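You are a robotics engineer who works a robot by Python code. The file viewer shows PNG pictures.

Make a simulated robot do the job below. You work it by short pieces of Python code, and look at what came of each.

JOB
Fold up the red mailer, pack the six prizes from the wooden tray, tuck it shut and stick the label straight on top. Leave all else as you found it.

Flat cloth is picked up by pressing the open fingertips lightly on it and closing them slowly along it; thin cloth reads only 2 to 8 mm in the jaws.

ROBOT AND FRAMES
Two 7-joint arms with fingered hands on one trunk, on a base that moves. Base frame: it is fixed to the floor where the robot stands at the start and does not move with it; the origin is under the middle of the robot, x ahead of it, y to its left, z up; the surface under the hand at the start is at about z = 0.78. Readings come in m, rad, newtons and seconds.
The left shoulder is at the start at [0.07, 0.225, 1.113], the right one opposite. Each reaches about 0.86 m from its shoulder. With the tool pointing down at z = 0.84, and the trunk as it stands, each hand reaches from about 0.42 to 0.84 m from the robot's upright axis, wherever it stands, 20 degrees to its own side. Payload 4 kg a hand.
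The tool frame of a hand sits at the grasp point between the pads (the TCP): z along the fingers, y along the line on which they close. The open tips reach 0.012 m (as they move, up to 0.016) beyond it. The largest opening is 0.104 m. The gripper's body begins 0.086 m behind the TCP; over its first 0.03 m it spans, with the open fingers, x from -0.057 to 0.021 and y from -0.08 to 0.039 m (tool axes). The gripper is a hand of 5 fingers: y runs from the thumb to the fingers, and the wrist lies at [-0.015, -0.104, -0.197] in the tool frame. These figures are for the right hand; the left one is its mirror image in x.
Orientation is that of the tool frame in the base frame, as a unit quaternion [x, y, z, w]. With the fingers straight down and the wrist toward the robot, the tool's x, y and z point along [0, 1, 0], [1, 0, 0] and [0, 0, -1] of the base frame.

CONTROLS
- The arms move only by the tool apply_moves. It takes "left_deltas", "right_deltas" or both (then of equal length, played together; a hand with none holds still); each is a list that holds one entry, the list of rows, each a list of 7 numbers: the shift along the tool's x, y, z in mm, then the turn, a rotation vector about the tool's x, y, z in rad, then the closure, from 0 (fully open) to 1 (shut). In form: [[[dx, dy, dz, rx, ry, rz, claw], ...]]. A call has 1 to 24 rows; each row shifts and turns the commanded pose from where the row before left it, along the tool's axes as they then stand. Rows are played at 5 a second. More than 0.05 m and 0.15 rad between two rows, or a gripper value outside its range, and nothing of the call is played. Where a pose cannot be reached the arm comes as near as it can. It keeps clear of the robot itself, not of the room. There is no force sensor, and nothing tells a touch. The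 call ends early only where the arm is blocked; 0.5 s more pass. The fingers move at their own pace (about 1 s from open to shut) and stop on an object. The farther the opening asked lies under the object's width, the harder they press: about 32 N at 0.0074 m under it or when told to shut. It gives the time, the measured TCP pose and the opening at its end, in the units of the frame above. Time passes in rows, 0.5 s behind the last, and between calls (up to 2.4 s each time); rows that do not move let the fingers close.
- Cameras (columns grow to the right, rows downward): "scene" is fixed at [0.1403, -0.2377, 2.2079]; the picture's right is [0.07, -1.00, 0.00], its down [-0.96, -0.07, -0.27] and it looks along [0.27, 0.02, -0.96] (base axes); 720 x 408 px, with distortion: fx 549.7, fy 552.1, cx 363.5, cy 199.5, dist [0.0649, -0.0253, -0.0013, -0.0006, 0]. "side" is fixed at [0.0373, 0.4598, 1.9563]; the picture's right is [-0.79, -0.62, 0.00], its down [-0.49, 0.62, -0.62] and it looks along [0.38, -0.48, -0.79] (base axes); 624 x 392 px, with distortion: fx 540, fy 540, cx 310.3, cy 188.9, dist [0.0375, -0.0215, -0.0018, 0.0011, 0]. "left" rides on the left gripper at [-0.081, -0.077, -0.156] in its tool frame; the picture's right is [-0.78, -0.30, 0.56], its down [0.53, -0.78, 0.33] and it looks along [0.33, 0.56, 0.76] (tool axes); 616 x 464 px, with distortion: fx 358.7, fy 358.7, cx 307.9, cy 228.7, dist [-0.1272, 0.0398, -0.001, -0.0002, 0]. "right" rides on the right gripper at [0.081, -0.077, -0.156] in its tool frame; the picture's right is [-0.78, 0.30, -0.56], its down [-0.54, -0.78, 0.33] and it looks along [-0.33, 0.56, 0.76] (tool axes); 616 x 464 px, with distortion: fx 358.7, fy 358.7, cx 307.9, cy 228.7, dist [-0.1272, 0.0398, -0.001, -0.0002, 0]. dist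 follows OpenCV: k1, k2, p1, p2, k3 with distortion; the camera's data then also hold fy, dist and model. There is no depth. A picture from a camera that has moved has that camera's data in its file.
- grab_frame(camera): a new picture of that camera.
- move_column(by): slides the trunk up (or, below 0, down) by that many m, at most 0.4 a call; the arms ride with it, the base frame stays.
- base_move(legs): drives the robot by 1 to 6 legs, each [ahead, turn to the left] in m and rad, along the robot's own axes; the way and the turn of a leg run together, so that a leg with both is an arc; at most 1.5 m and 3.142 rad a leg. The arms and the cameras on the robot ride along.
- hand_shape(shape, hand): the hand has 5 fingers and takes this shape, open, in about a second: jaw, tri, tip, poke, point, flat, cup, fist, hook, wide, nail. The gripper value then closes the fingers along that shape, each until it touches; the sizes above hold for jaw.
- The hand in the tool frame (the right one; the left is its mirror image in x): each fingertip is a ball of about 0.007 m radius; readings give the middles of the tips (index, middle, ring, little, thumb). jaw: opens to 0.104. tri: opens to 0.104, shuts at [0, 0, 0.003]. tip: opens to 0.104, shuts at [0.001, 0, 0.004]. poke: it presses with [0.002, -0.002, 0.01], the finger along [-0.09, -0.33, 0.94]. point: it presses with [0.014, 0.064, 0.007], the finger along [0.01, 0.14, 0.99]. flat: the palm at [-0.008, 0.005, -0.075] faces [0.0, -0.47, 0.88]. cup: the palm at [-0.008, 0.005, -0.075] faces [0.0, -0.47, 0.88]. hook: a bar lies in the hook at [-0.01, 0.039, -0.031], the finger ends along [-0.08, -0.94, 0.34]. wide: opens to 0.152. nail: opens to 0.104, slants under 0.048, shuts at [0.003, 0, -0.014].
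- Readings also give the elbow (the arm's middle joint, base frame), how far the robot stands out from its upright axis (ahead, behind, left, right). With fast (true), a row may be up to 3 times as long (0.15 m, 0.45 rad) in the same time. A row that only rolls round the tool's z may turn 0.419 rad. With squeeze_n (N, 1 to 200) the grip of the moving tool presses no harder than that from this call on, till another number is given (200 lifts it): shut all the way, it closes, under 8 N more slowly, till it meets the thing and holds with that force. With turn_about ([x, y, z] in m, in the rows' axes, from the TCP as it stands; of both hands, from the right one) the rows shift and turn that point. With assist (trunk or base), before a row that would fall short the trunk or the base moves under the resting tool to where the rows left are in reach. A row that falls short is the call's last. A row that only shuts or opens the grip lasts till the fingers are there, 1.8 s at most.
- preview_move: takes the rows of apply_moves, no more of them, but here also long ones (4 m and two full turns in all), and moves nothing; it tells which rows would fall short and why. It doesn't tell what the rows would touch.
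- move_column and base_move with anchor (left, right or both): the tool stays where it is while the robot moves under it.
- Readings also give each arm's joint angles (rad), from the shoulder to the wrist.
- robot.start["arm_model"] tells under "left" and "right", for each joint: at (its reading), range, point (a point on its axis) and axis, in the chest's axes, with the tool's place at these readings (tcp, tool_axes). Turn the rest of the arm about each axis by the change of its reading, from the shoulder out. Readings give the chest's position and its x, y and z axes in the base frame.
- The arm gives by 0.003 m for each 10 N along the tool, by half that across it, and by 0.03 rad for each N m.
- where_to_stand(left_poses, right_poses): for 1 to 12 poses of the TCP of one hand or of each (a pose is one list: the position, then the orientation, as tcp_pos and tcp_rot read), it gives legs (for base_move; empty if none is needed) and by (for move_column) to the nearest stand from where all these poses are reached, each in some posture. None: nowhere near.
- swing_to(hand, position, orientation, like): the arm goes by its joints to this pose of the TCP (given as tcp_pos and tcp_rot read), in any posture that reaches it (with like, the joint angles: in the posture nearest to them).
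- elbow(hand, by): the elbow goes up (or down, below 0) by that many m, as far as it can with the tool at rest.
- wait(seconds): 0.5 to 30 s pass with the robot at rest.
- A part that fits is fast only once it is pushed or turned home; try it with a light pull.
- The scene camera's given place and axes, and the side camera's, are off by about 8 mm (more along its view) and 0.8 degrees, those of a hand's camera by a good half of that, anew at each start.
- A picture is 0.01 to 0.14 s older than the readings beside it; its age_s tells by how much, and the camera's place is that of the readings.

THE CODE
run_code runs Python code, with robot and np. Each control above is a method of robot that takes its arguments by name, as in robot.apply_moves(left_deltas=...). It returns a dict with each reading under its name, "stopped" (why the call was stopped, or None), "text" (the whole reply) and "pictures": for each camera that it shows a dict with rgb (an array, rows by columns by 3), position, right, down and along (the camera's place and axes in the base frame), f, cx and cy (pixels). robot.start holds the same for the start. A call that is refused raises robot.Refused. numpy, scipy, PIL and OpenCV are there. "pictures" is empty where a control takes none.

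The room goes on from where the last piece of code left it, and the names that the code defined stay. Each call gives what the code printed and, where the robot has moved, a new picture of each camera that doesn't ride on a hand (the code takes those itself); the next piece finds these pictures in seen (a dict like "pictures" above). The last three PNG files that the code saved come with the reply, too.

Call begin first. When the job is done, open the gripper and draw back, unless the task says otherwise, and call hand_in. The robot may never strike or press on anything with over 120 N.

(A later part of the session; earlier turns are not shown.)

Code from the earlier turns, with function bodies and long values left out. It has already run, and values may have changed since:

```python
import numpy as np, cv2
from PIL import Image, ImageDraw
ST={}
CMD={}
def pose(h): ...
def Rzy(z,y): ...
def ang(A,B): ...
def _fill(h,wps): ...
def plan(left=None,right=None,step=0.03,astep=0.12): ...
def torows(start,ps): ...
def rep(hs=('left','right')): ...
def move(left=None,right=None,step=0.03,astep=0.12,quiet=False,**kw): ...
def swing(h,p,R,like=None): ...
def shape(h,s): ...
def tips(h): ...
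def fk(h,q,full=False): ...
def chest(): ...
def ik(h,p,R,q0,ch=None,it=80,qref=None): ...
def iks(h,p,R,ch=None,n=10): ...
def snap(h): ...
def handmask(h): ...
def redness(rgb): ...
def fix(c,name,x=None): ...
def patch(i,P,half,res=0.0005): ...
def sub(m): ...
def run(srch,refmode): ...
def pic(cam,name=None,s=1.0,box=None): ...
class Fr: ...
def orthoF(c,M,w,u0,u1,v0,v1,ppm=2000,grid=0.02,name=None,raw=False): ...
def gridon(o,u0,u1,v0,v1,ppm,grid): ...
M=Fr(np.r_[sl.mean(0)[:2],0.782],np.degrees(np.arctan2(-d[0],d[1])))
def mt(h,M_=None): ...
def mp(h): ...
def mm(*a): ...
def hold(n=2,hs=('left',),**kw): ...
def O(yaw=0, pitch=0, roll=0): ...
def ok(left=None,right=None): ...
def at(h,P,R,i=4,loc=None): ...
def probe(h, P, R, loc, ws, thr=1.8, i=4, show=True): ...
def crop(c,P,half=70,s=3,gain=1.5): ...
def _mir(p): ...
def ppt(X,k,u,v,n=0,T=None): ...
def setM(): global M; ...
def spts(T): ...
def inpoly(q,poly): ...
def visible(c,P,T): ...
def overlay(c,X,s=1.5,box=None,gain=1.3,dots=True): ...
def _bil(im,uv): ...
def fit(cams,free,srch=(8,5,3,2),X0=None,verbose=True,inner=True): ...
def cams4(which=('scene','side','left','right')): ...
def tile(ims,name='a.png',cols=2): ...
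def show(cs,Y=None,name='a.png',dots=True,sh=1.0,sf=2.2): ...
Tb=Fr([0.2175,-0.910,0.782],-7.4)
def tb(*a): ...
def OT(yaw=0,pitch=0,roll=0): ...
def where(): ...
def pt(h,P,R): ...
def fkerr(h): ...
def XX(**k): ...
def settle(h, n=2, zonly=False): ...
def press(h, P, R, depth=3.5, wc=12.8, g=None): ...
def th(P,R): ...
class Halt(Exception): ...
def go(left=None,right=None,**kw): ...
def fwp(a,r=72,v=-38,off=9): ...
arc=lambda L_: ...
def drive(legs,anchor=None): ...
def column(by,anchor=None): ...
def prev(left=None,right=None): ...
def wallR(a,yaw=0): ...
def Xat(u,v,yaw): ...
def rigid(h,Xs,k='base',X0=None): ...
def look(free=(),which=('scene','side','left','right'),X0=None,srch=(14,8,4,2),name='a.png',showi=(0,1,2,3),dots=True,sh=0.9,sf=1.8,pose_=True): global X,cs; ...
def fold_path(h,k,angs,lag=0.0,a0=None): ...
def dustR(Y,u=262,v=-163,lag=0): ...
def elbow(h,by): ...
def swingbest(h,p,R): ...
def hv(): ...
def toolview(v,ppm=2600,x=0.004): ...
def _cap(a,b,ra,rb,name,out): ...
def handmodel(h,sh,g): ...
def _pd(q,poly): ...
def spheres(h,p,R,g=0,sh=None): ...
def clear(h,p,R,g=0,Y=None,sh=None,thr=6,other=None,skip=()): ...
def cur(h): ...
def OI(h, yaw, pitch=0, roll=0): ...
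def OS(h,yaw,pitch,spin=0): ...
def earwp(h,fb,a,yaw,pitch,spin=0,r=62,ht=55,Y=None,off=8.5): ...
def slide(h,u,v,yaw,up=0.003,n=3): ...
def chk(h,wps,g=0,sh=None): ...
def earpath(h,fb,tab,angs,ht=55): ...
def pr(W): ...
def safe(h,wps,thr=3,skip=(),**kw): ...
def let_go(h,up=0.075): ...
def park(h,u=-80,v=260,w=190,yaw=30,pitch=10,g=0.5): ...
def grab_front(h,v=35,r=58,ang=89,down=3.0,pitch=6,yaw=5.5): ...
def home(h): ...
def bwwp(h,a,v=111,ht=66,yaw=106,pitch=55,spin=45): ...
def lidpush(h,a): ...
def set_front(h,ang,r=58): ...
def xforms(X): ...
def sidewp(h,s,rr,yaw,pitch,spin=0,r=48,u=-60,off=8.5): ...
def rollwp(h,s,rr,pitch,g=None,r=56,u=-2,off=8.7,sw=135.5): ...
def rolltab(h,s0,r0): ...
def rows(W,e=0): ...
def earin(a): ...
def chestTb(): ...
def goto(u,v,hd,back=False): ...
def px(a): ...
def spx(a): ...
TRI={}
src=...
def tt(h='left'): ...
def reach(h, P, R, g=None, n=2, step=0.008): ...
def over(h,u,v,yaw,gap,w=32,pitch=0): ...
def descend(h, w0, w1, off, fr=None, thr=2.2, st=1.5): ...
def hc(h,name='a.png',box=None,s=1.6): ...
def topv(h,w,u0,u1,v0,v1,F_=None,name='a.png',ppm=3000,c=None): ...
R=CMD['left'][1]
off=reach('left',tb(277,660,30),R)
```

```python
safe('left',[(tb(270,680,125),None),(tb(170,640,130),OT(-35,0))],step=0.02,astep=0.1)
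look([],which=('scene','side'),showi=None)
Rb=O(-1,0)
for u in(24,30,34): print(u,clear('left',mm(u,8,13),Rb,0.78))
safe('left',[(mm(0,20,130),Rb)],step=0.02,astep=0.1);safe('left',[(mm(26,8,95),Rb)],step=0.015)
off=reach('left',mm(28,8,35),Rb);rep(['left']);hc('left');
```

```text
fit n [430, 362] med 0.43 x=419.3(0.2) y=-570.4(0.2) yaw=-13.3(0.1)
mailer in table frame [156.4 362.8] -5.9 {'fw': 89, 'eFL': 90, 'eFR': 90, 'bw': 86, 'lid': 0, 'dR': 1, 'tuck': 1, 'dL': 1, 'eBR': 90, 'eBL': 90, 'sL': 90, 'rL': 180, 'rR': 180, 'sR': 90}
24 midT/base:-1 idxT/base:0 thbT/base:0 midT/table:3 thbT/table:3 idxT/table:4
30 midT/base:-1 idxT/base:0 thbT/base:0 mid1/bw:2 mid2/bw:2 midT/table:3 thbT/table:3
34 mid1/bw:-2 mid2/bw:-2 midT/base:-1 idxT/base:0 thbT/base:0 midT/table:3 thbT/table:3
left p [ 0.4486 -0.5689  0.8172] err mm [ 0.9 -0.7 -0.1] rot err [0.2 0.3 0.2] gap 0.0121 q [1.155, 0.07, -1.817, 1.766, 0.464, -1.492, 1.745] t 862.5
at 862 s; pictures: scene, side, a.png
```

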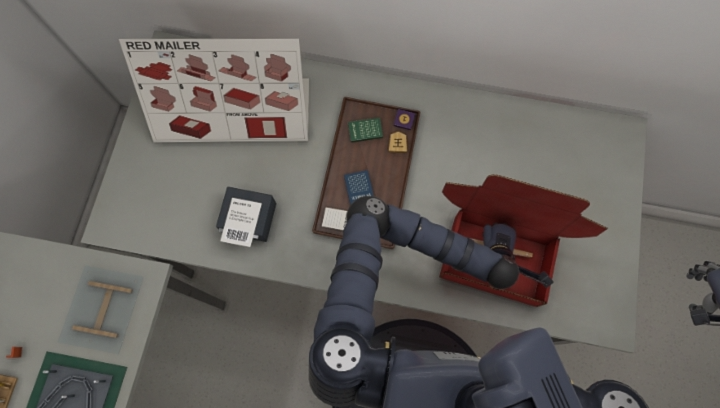

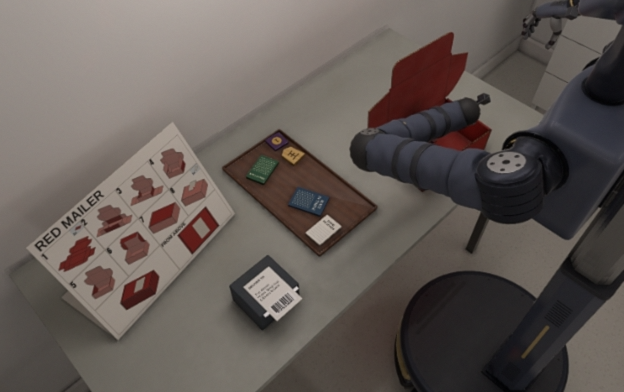

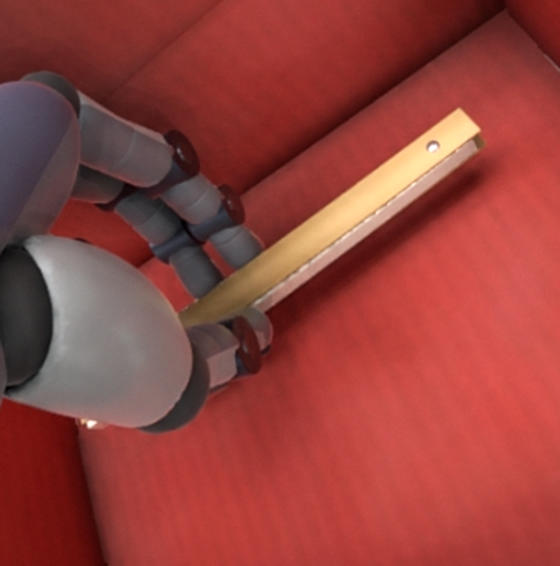

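```python
descend('left',22,13,off,st=3)
go(left=[(None,None,0.72)],quiet=True);hold(2);print(ST['left_finger_gap'])
go(left=[(CMD['left'][0]+[0,0,0.025],None)],step=0.008,quiet=True)
a=topv('left',13,-85,85,-125,125,M,None,2000)
Rp=O(0,14)
go(left=[(mm(2,5,38),Rp,0.72)],quiet=True);go(left=[(None,None,1.0)],quiet=True);hold(3)
print(clear('left',mm(40,5,14.5),Rp,1.0))
off=reach('left',mm(-3,5,15),Rp);print(mt('left')[[0,1,4]])
go(left=[(mm(40,5,15)+off,Rp)],step=0.004,quiet=True)
go(left=[(mm(20,5,18)+off,Rp),(mm(0,5,70),Rp)],quiet=True)
b=topv('left',13,-85,85,-125,125,M,None,2000);tile([a,b])
```

```text
22.0:-0.3 19.0:-0.7 16.0:-2.5 13.0:-0.6 
0.0308
thbT/base:-1 midT/base:2 idxT/base:3 thbT/table:3 midT/table:6
[[ 0.3 -2.8 10.9]
 [ 0.3 14.  11.6]
 [-5.9  5.4 11.5]]
at 880 s; pictures: scene, side, a.png
```

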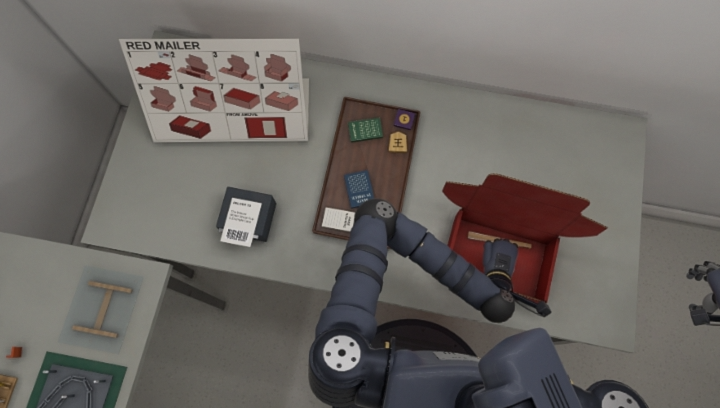

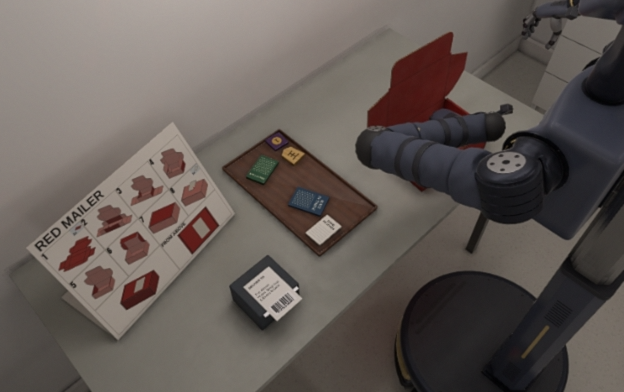

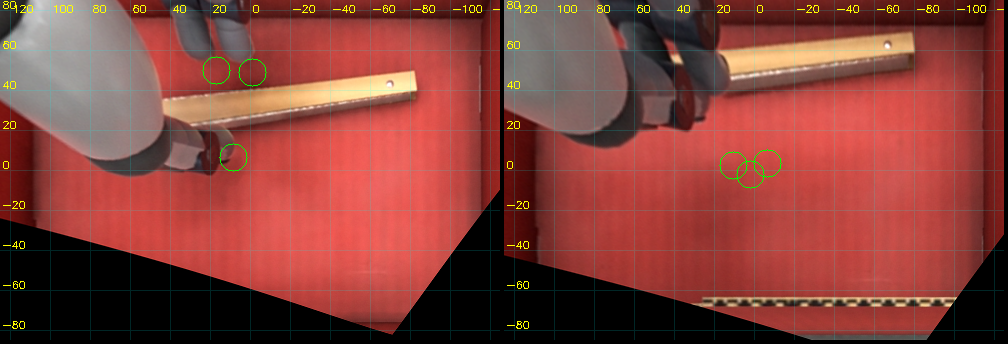

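```python
safe('left',[(mm(5,55,50),Rp)]);off=reach('left',mm(10,55,15),Rp)
go(left=[(mm(43,55,15)+off,Rp)],step=0.004,quiet=True)
go(left=[(mm(20,55,18)+off,Rp),(mm(0,50,60),Rp)],quiet=True)
safe('left',[(mm(-10,60,135),O(-10,0)),(tb(170,640,140),OT(-40,0))])
a=orthoF(pic('scene'),M,0.013,-0.09,0.09,-0.13,0.13,2000)
off=over('left',280,742.5,-67,65+16)
b=topv('left',11,210,350,670,820,Tb,None);tile([a,b]);print(tt())
```

```text
[289.5 695.2  27.4 306.8 701.3  27.4 260.7 786.5  29.5]
at 896 s; pictures: scene, side, a.png
```

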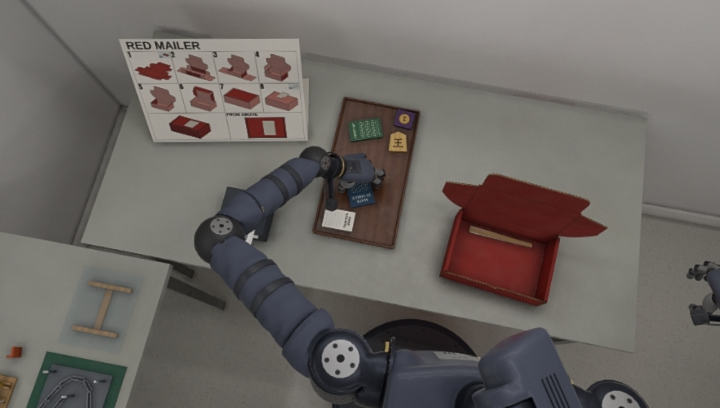

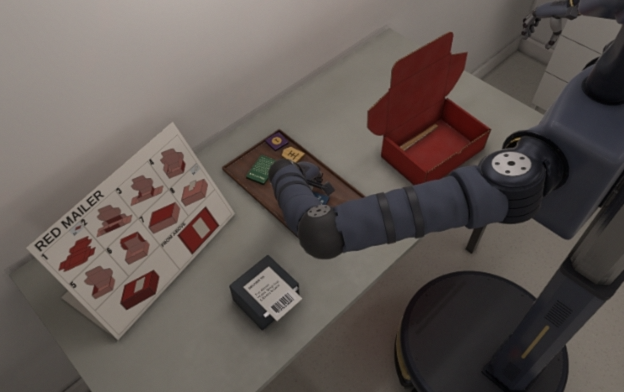

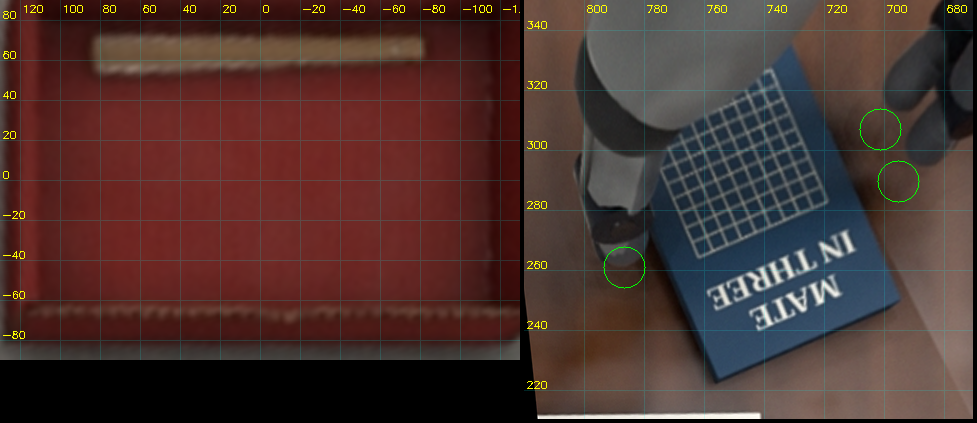

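```python
src=r'''
def take(h,off,w1=13,N=10,lift=0.03):
    descend(h,20,w1,off,st=2.5)
    go(**{h:[(None,None,1.0)]},squeeze_n=N,quiet=True);hold(4,(h,));print('gap',ST[h+'_finger_gap'],tt(h))
    global GW;GW=(pose(h)[0][2]-0.782)*1000
    go(**{h:[(CMD[h][0]+[0,0,0.008],None),(CMD[h][0]+[0,0,lift],None)]},step=0.005,quiet=True);print('gap',ST[h+'_finger_gap'],'grasp w',GW,tt(h))
    return hc(h)
'''
open('lib19.py','w').write(src);exec(src)
take('left',off);
```

```text
20.0:0.8 17.5:0.7 15.0:1.3 13.0:2.8 
gap 0.0616 [286.8 702.2  10.9 303.6 710.4  11.9 265.7 776.6  13.1]
gap 0.0611 grasp w 15.699999999999935 [285.9 704.9  39.8 302.7 712.3  40.3 265.5 777.2  41.6]
at 902 s; pictures: scene, side, a.png
```

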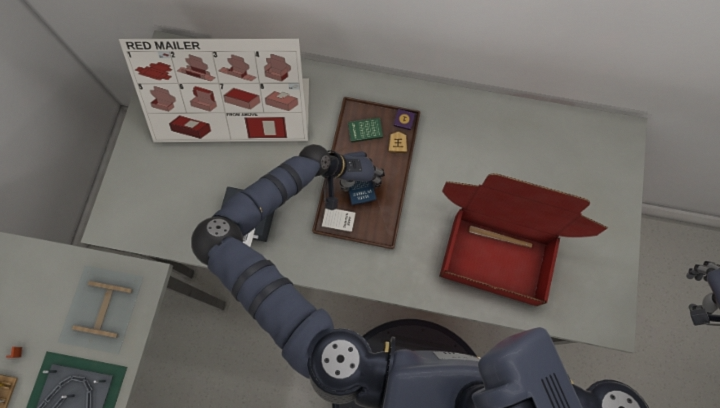

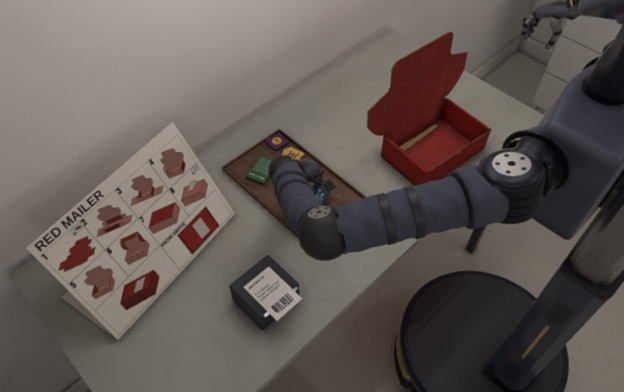

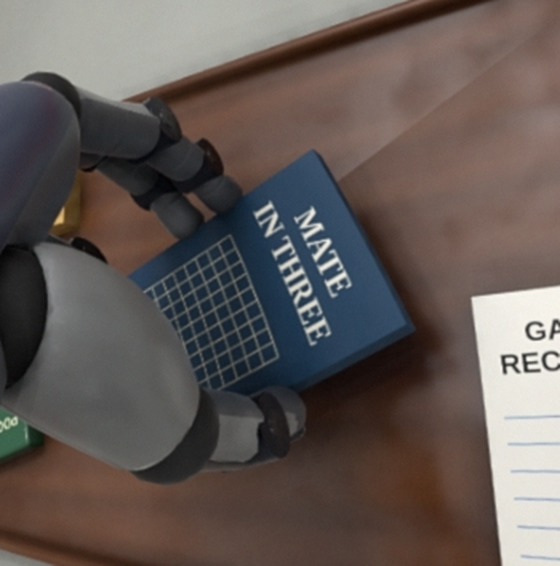

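```python
src=r'''
def bring(h,u,v,yaw=0,wl=40,via=None):
    p=Tb.inv(CMD[h][0])*1000
    safe(h,[(tb(p[0],p[1],125),None)],step=0.012,astep=0.08)
    safe(h,(via or [])+[(tb(165,630,130),OT(-25,0)),(mm(u,v,130),O(yaw,0))],step=0.018,astep=0.08)
    print('gap',ST[h+'_finger_gap'])
    off=reach(h,mm(u,v,wl),O(yaw,0),step=0.01);return off
def put(h,off,w1,gap,w0=None):
    descend(h,w0 or w1+7,w1,off,st=2.5)
    go(**{h:[(None,None,1-gap/104)]},quiet=True);hold(2,(h,));print('gap',ST[h+'_finger_gap'])
    go(**{h:[(CMD[h][0]+[0,0,0.02],None)]},step=0.006,quiet=True);o=hc(h)
    p=M.inv(CMD[h][0])*1000;go(**{h:[(mm(p[0],p[1],130),None)]},quiet=True);return o
'''
open('lib20.py','w').write(src);exec(src)
off=bring('left',-8,48);hc('left');print(mt('left')[[0,1,4]])
```

```text
gap 0.0608
[[ 29.3  39.   34.9]
 [ 29.   57.3  35.5]
 [-45.2  48.2  37.1]]
at 913 s; pictures: scene, side, a.png
```

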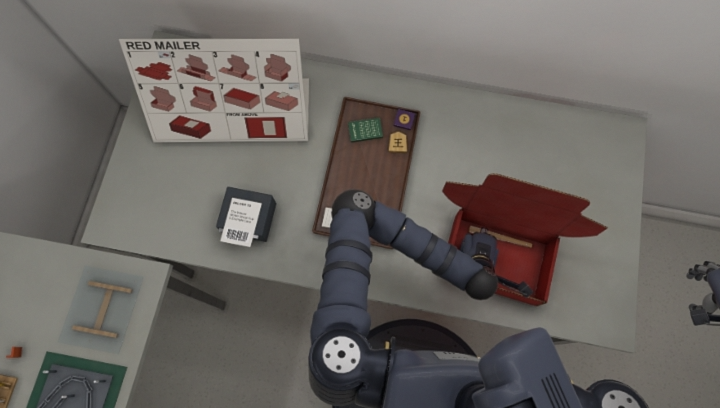

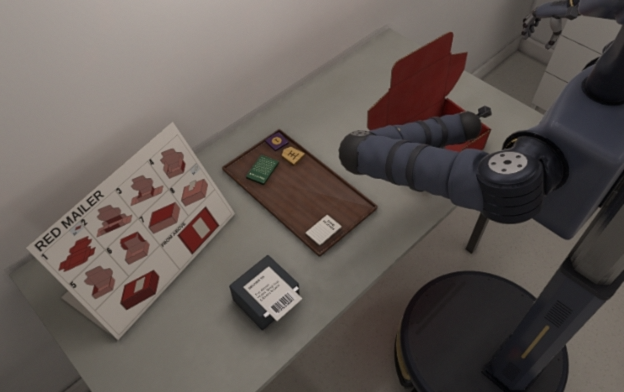

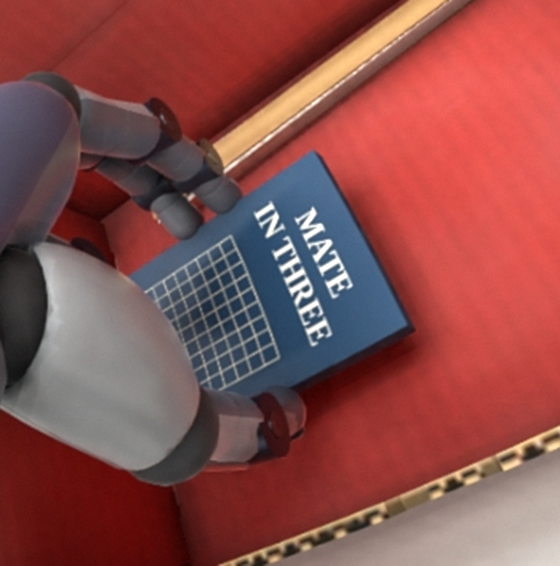

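```python
a=put('left',off,14,75)
safe('left',[(tb(170,640,140),OT(-20,0)),(tb(330,740,120),OT(0,0))])
off=over('left',450.5,759.3,20,56.5+16)
b=topv('left',15,390,520,690,830,Tb,None);tile([a,b]);print(tt())
```

```text
21.0:-0.5 18.5:-0.0 16.0:-0.3 14.0:-0.5 
gap 0.076
[494.  765.7  28.3 489.4 781.8  27.8 410.4 744.6  28.6]
at 930 s; pictures: scene, side, a.png
```

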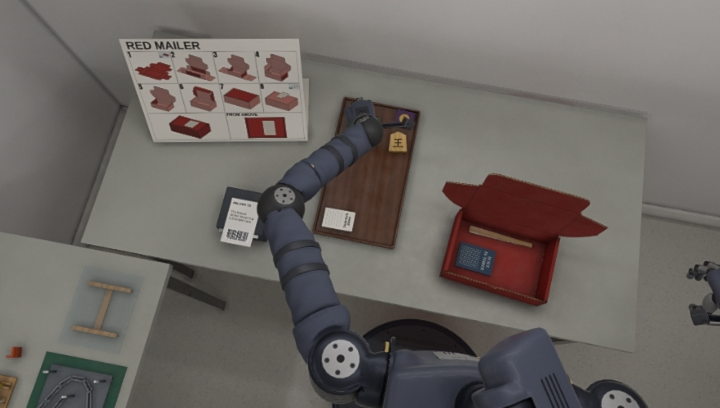

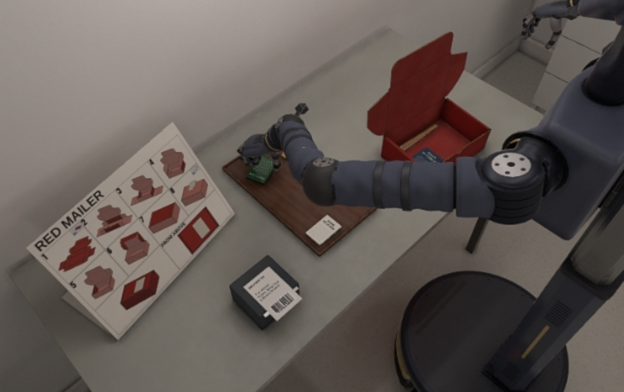

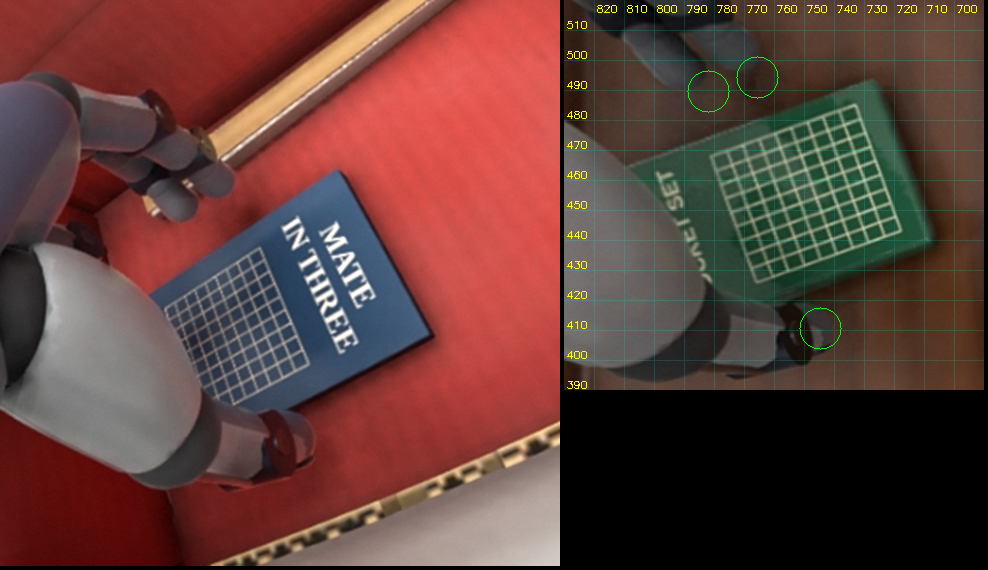

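```python
a=take('left',off,14)
assert 0.045<ST['left_finger_gap']<0.062
off=bring('left',-8,-49,via=[(tb(300,720,130),OT(0,0))]);b=topv('left',38,-85,85,-125,125,M,None,2000);tile([a,b])
```

```text
20.0:0.6 17.5:1.0 15.0:1.3 14.0:1.6 
gap 0.0523 [484.8 760.8  11.5 480.  776.6  11.4 418.8 744.7  12. ]
gap 0.0522 grasp w 15.39999999999997 [483.9 760.3  43.5 479.1 776.1  43.4 417.8 744.2  44. ]
gap 0.0514
at 951 s; pictures: scene, side, a.png
```

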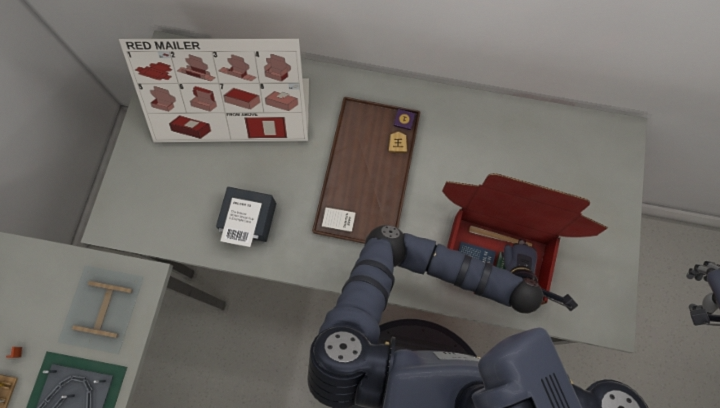

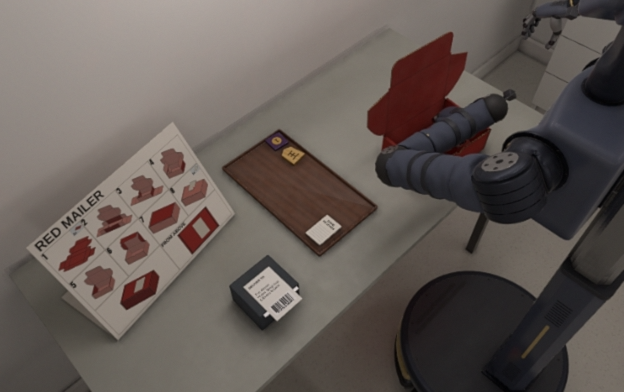

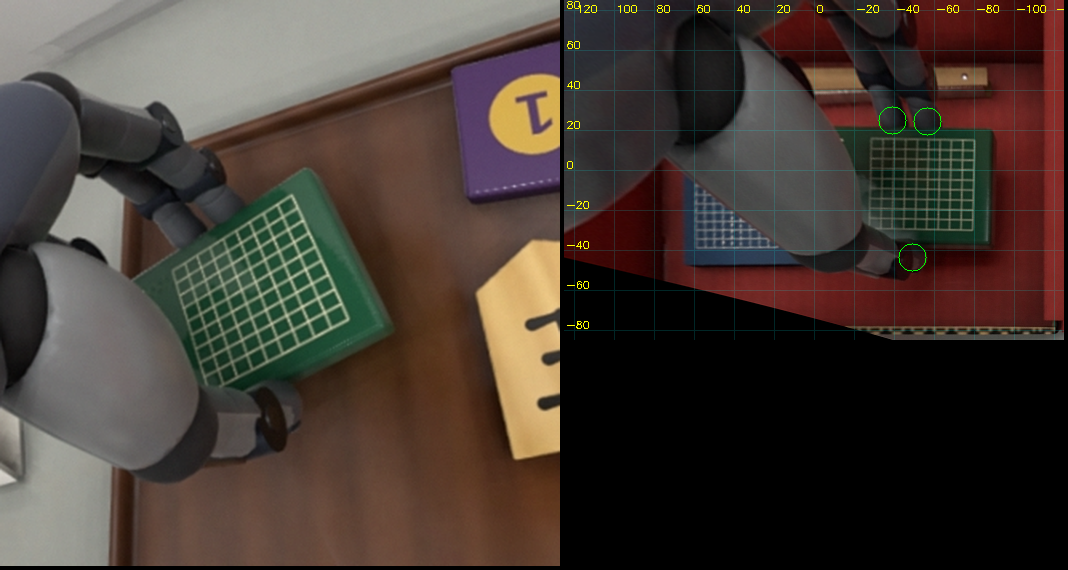

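```python
go(left=[(CMD['left'][0]+M.R@[0,-0.003,0],None)],quiet=True)
a=put('left',off,14,66)
safe('left',[(tb(175,640,140),OT(-10,0))])
off=over('left',188,780,0,51.5+14,w=34)
b=topv('left',15,125,245,700,850,Tb,None);tile([a,b]);print(tt());hc('left','b.png');
```

```text
21.0:-0.2 18.5:0.6 16.0:-0.2 14.0:-0.8 
gap 0.0667
[228.3 772.2  30.8 228.8 789.8  30.4 148.  781.   30.8]
at 967 s; pictures: scene, side, a.png, b.png
```

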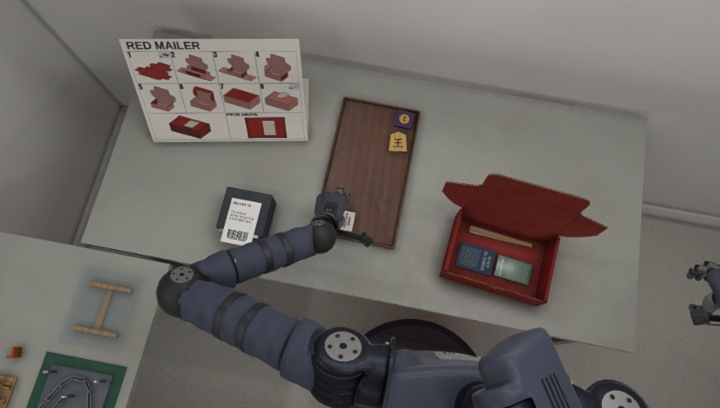

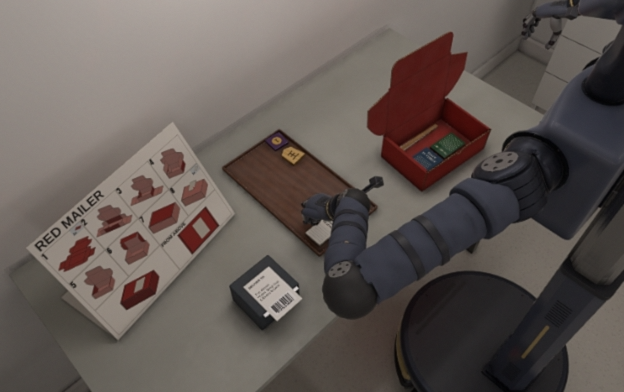

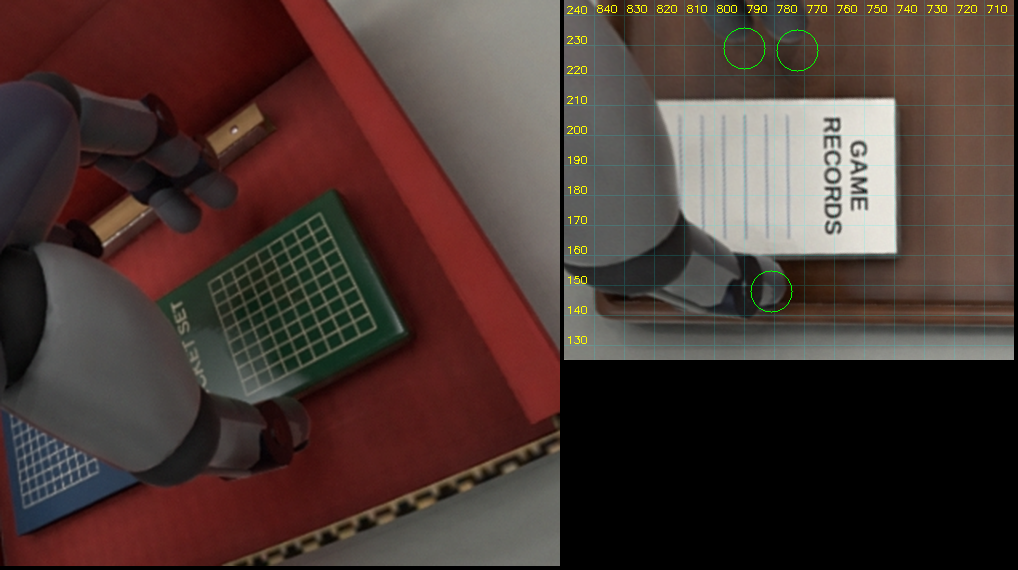

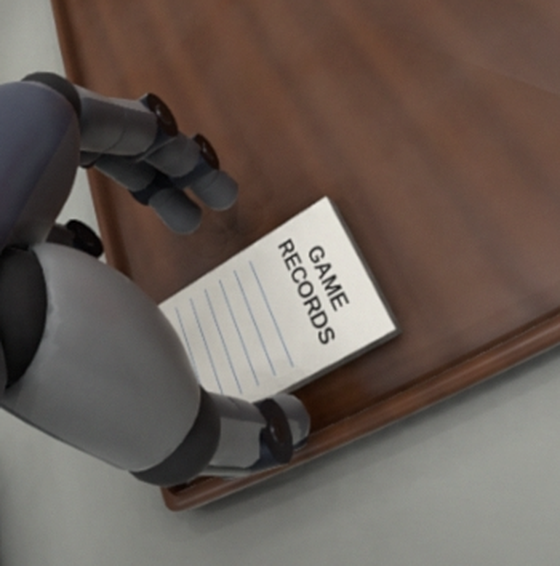

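```python
R=CMD['left'][1]
off=reach('left',tb(192.5,779,27),R);print(tt())
descend('left',23,17,off,st=2)
go(left=[(CMD['left'][0]+Tb.R@[0.003,0,0],None)],step=0.002,quiet=True)
descend('left',16,14,off,st=2)
go(left=[(None,None,1.0)],squeeze_n=10,quiet=True);hold(4);print('gap',ST['left_finger_gap'],tt());GW=(pose('left')[0][2]-0.782)*1000
go(left=[(CMD['left'][0]+[0,0,0.008],None),(CMD['left'][0]+[0,0,0.03],None)],step=0.005,quiet=True);print(GW,ST['left_finger_gap']);a=hc('left')
assert 0.042<ST['left_finger_gap']<0.058
off=bring('left',-8,48,wl=45);b=topv('left',44,-85,85,-125,125,M,None,2000);tile([a,b])
```

```text
[231.9 770.9  24.9 232.4 788.5  24.5 151.6 779.6  24.9]
23.0:0.6 21.0:0.9 19.0:0.6 17.0:1.2 
16.0:2.6 
gap 0.0372 [218.5 769.8  18.7 220.7 786.8  17.9 169.1 778.   18.5]
21.699999999999942 0.0371
Traceback (most recent call last):
  File "code116", line 9, in <module>
    assert 0.042<ST['left_finger_gap']<0.058
           ^^^^^^^^^^^^^^^^^^^^^^^^^^^^^^^^^
AssertionError
at 978 s; pictures: scene, side, a.png
```

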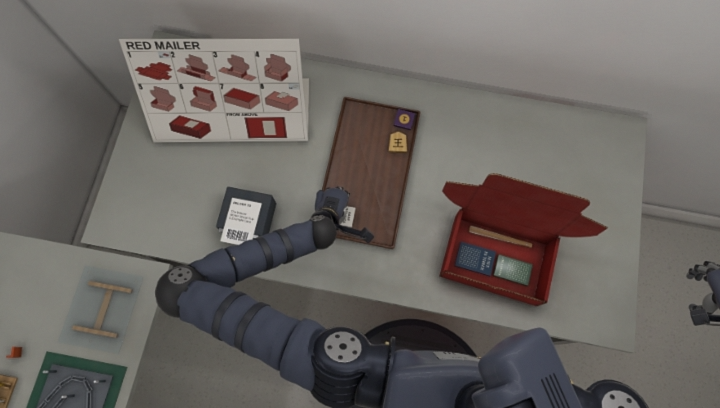

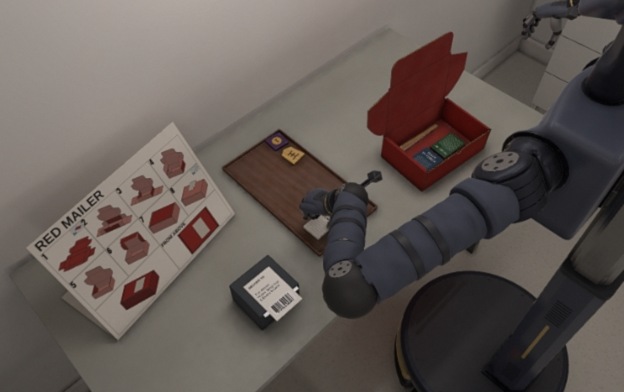

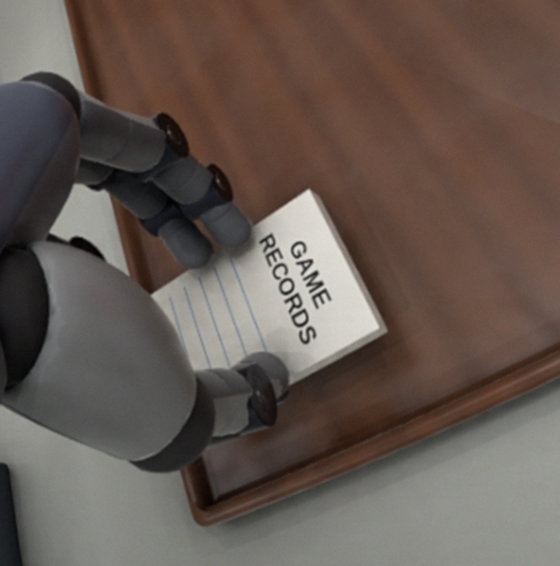

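```python
a=hc('left',None)
go(left=[(None,None,1-70/104)],quiet=True);hold(2,('left',))
b=topv('left',14,125,245,700,850,name=None,ppm=4000)
tile([a,b],'a.png')
print(tt())
```

```text
[237.6 771.8  43.3 238.  788.3  43.4 152.5 779.7  45. ]
at 980 s; pictures: scene, side, a.png
```

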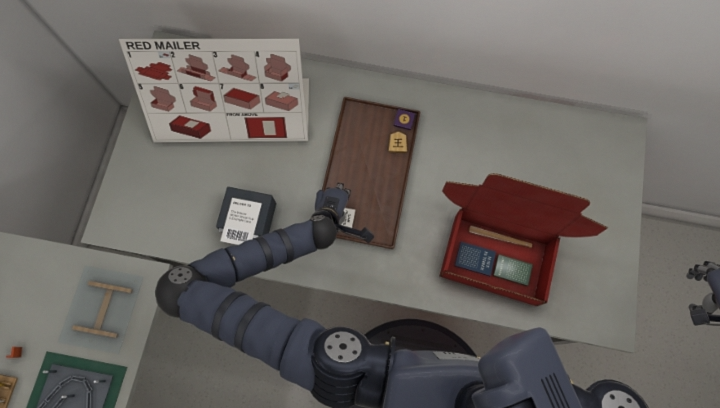

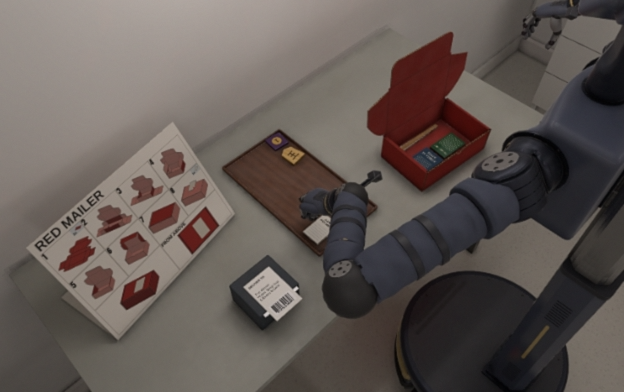

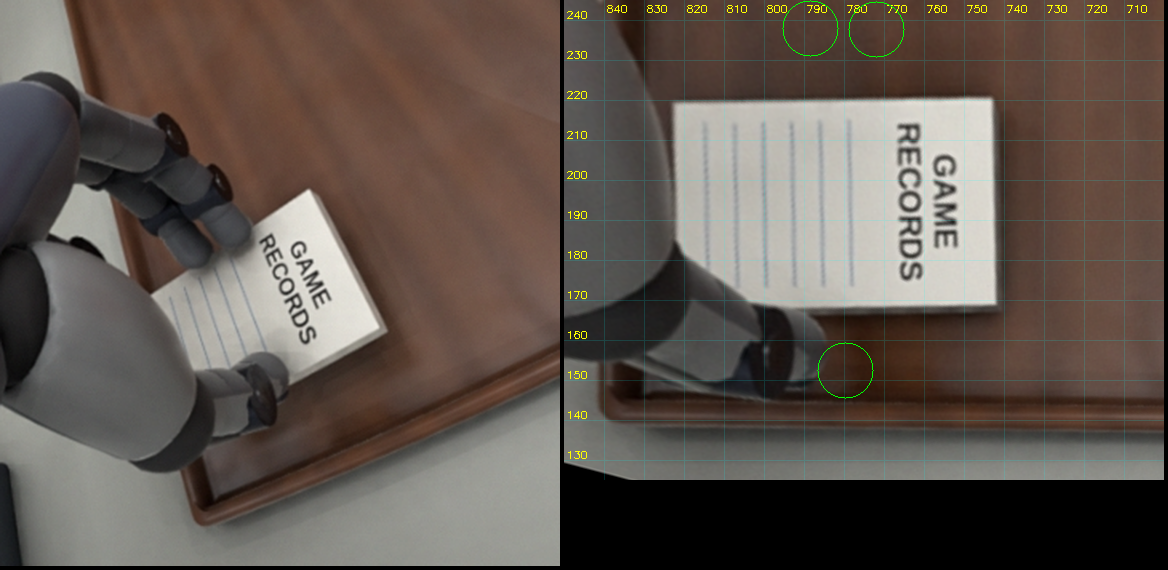

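```python
R=OT(0,0);g=1-61/104
off=reach('left',tb(195.5,782,30),R,g)
print(tt())
w,lag=descend('left',22,13,off,st=2)
print(tt())
a=hc('left',None);b=topv('left',13,125,245,700,850,name=None,ppm=4000);tile([a,b],'a.png')
```

```text
[232.4 773.4  25.  233.4 791.2  25.2 157.3 781.3  27.1]
22.0:-0.6 20.0:-2.1 18.0:-1.8 16.0:-0.3 14.0:0.3 13.0:1.2 
[231.3 773.    9.6 231.2 790.3  11.3 156.2 781.   11.4]
at 985 s; pictures: scene, side, a.png
```

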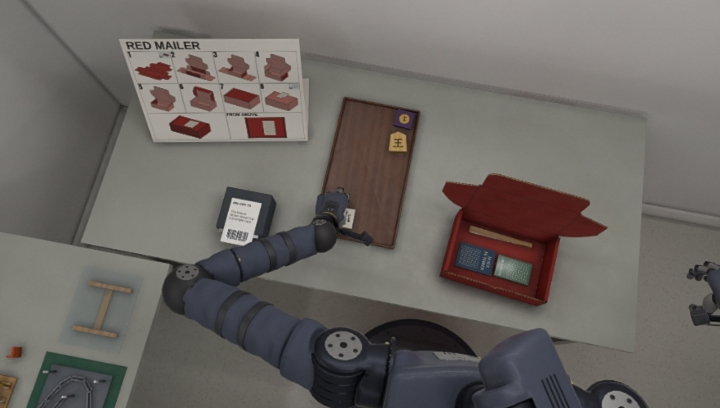

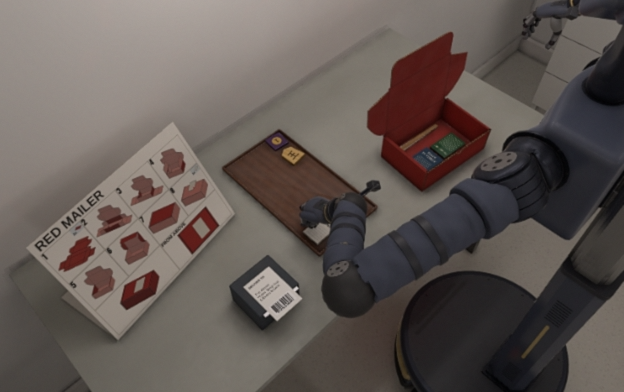

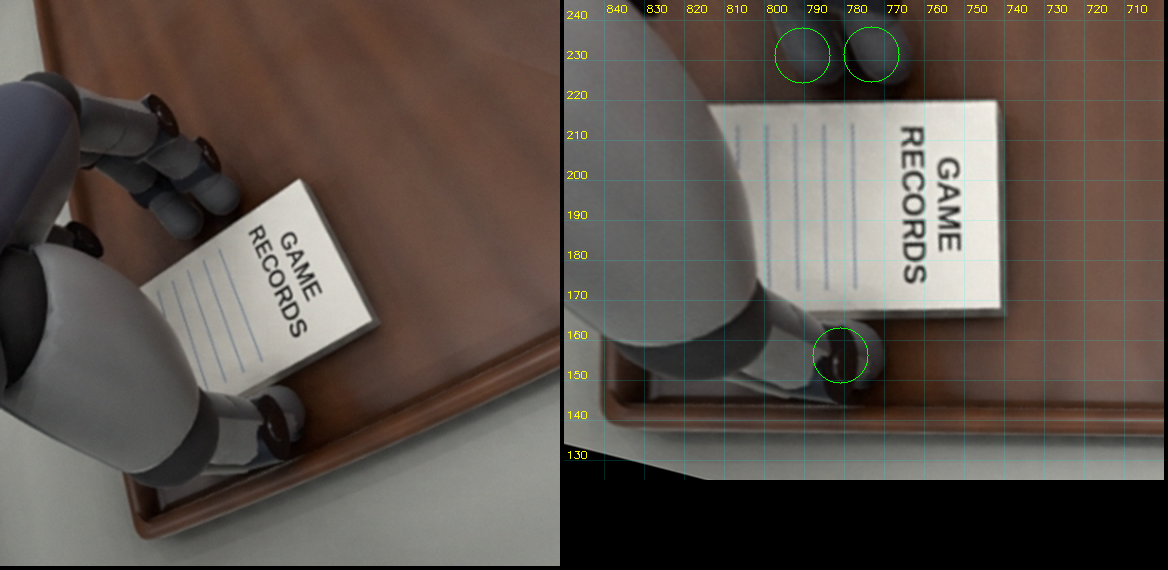

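```python
go(left=[(None,None,1.0)],squeeze_n=8,quiet=True);hold(4,('left',));print('gap',ST['left_finger_gap'],tt())
GW=(pose('left')[0][2]-0.782)*1000
a=hc('left',None)
if ST['left_finger_gap']>0.045:
    go(left=[(CMD['left'][0]+[0,0,0.008],None),(CMD['left'][0]+[0,0,0.03],None)],step=0.005,quiet=True);print('gap',ST['left_finger_gap'],GW,tt())
tile([a,hc('left',None)],'a.png')
```

```text
gap 0.0461 [224.  770.8  10.  223.7 787.9   9.5 159.5 779.7  11.3]
gap 0.0458 14.100000000000001 [224.5 771.7  38.5 224.3 787.9  37.9 162.  779.7  39.4]
at 989 s; pictures: scene, side, a.png
```

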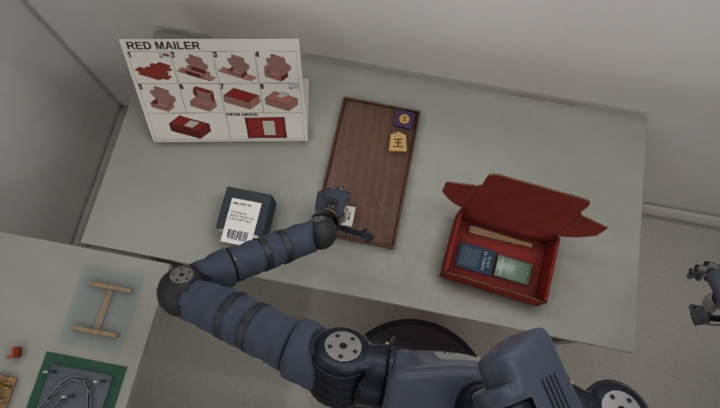

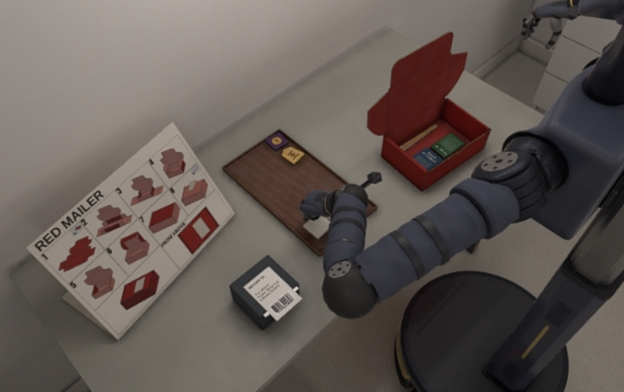

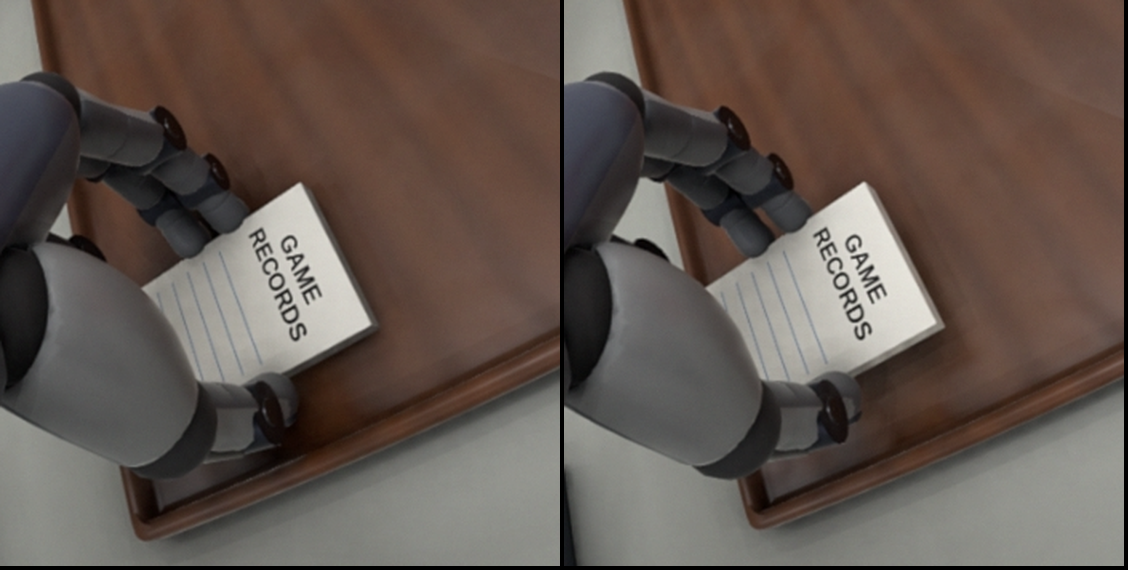

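```python
go(left=[(CMD['left'][0]+[0,0,0.02],None)],step=0.005,quiet=True);hold(3,('left',));print(ST['left_finger_gap'])
assert ST['left_finger_gap']>0.044
off=bring('left',-8,48,0,wl=40)
print(ST['left_finger_gap'],mt('left') if 'mt' in globals() else '')
tile([hc('left',None),topv('left',12,-90,90,-130,130,F_=M,name=None,ppm=2500)],'a.png')
```

```text
0.0458
gap 0.0459
0.0458 [[ 19.1  39.3  36.8]
 [ 20.2  56.   35.7]
 [-12.6  73.1 106.1]
 [-14.2  85.  111.2]
 [-43.2  47.8  37.3]]
at 1002 s; pictures: scene, side, a.png
```

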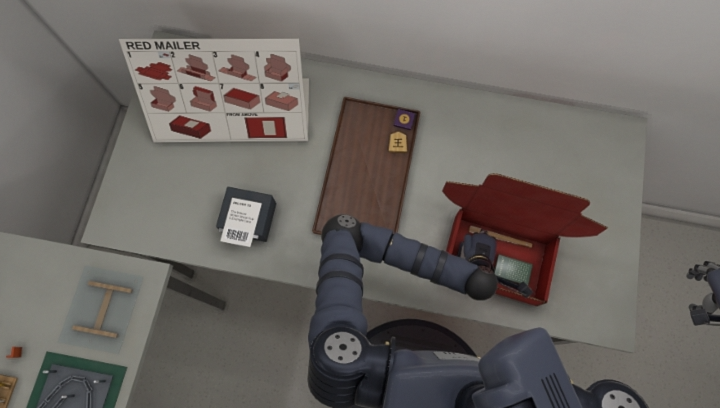

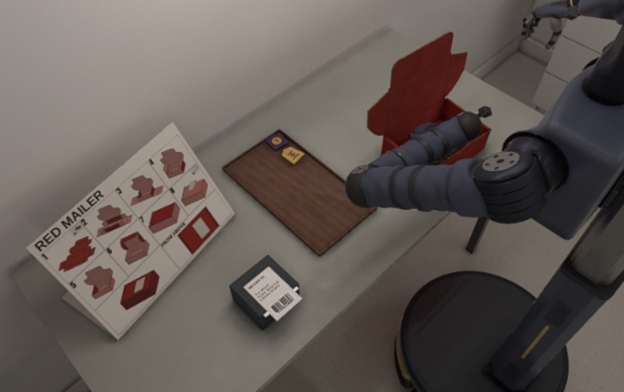

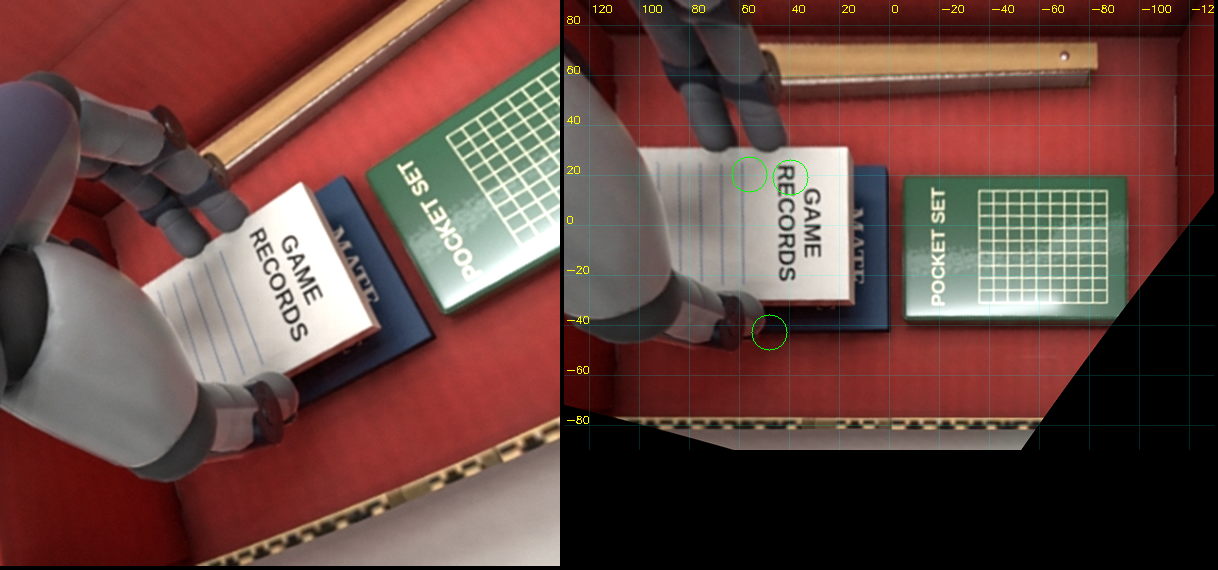

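```python
off=reach('left',mm(-5,48,32),O(0,0))
o=put('left',off,20.5,60,w0=28)
tile([o,topv('left',18,-90,90,-130,130,F_=M,name=None,ppm=2500)],'a.png')
```

```text
28.0:0.1 25.5:0.5 23.0:-0.3 20.5:0.7 
gap 0.0598
at 1010 s; pictures: scene, side, a.png
```

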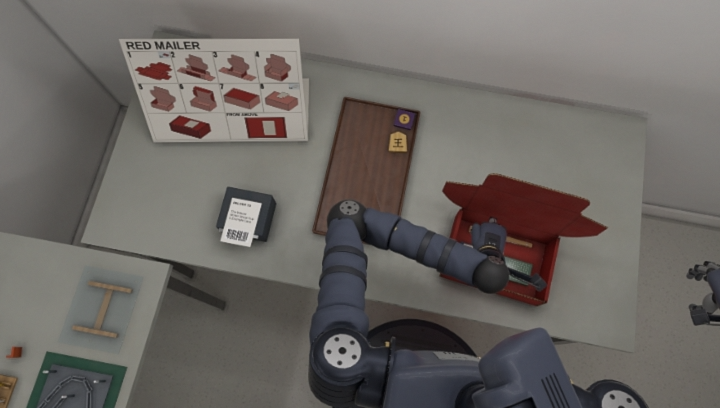

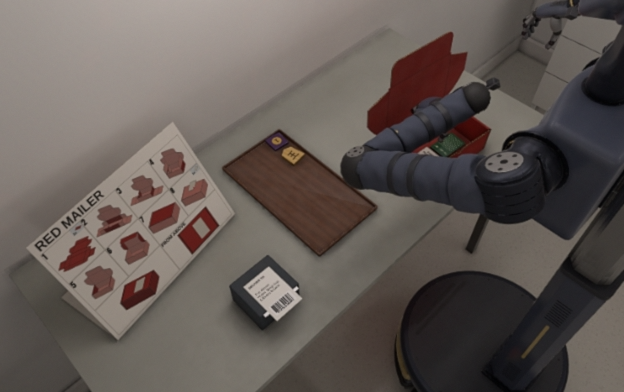

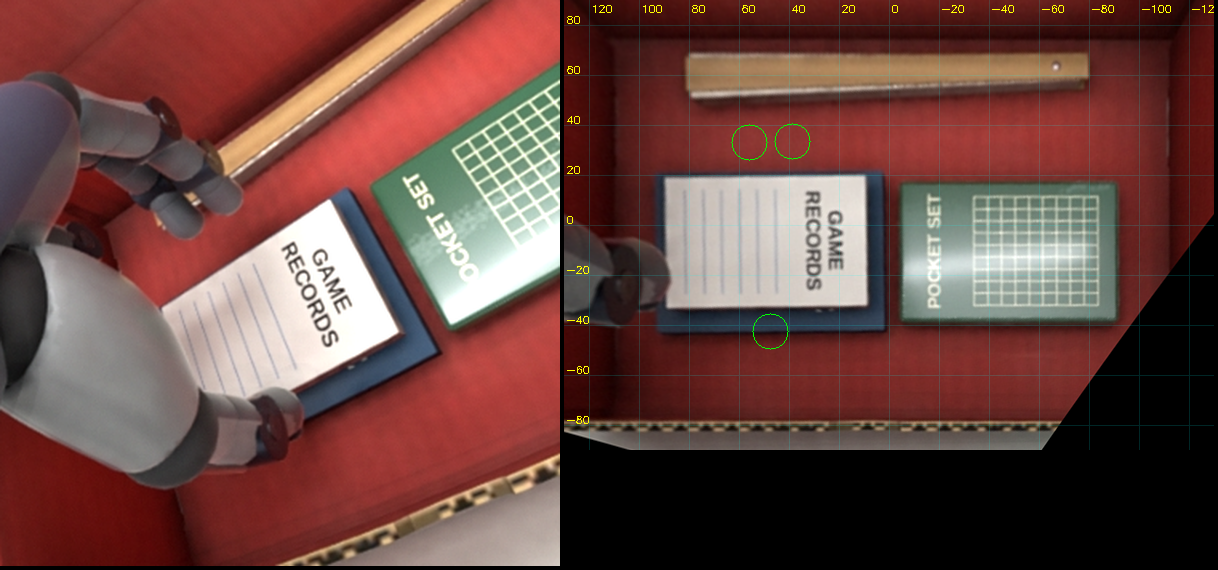

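```python
safe('left',[(tb(165,630,130),OT(-25,0)),(tb(431,667,110),OT(10.7,0),1-66/104)])
off=reach('left',tb(431,667,55),OT(10.7,0))
tile([hc('left',None),topv('left',16,385,545,610,730,name=None,ppm=4500)],'a.png')
```

```text
at 1019 s; pictures: scene, side, a.png
```

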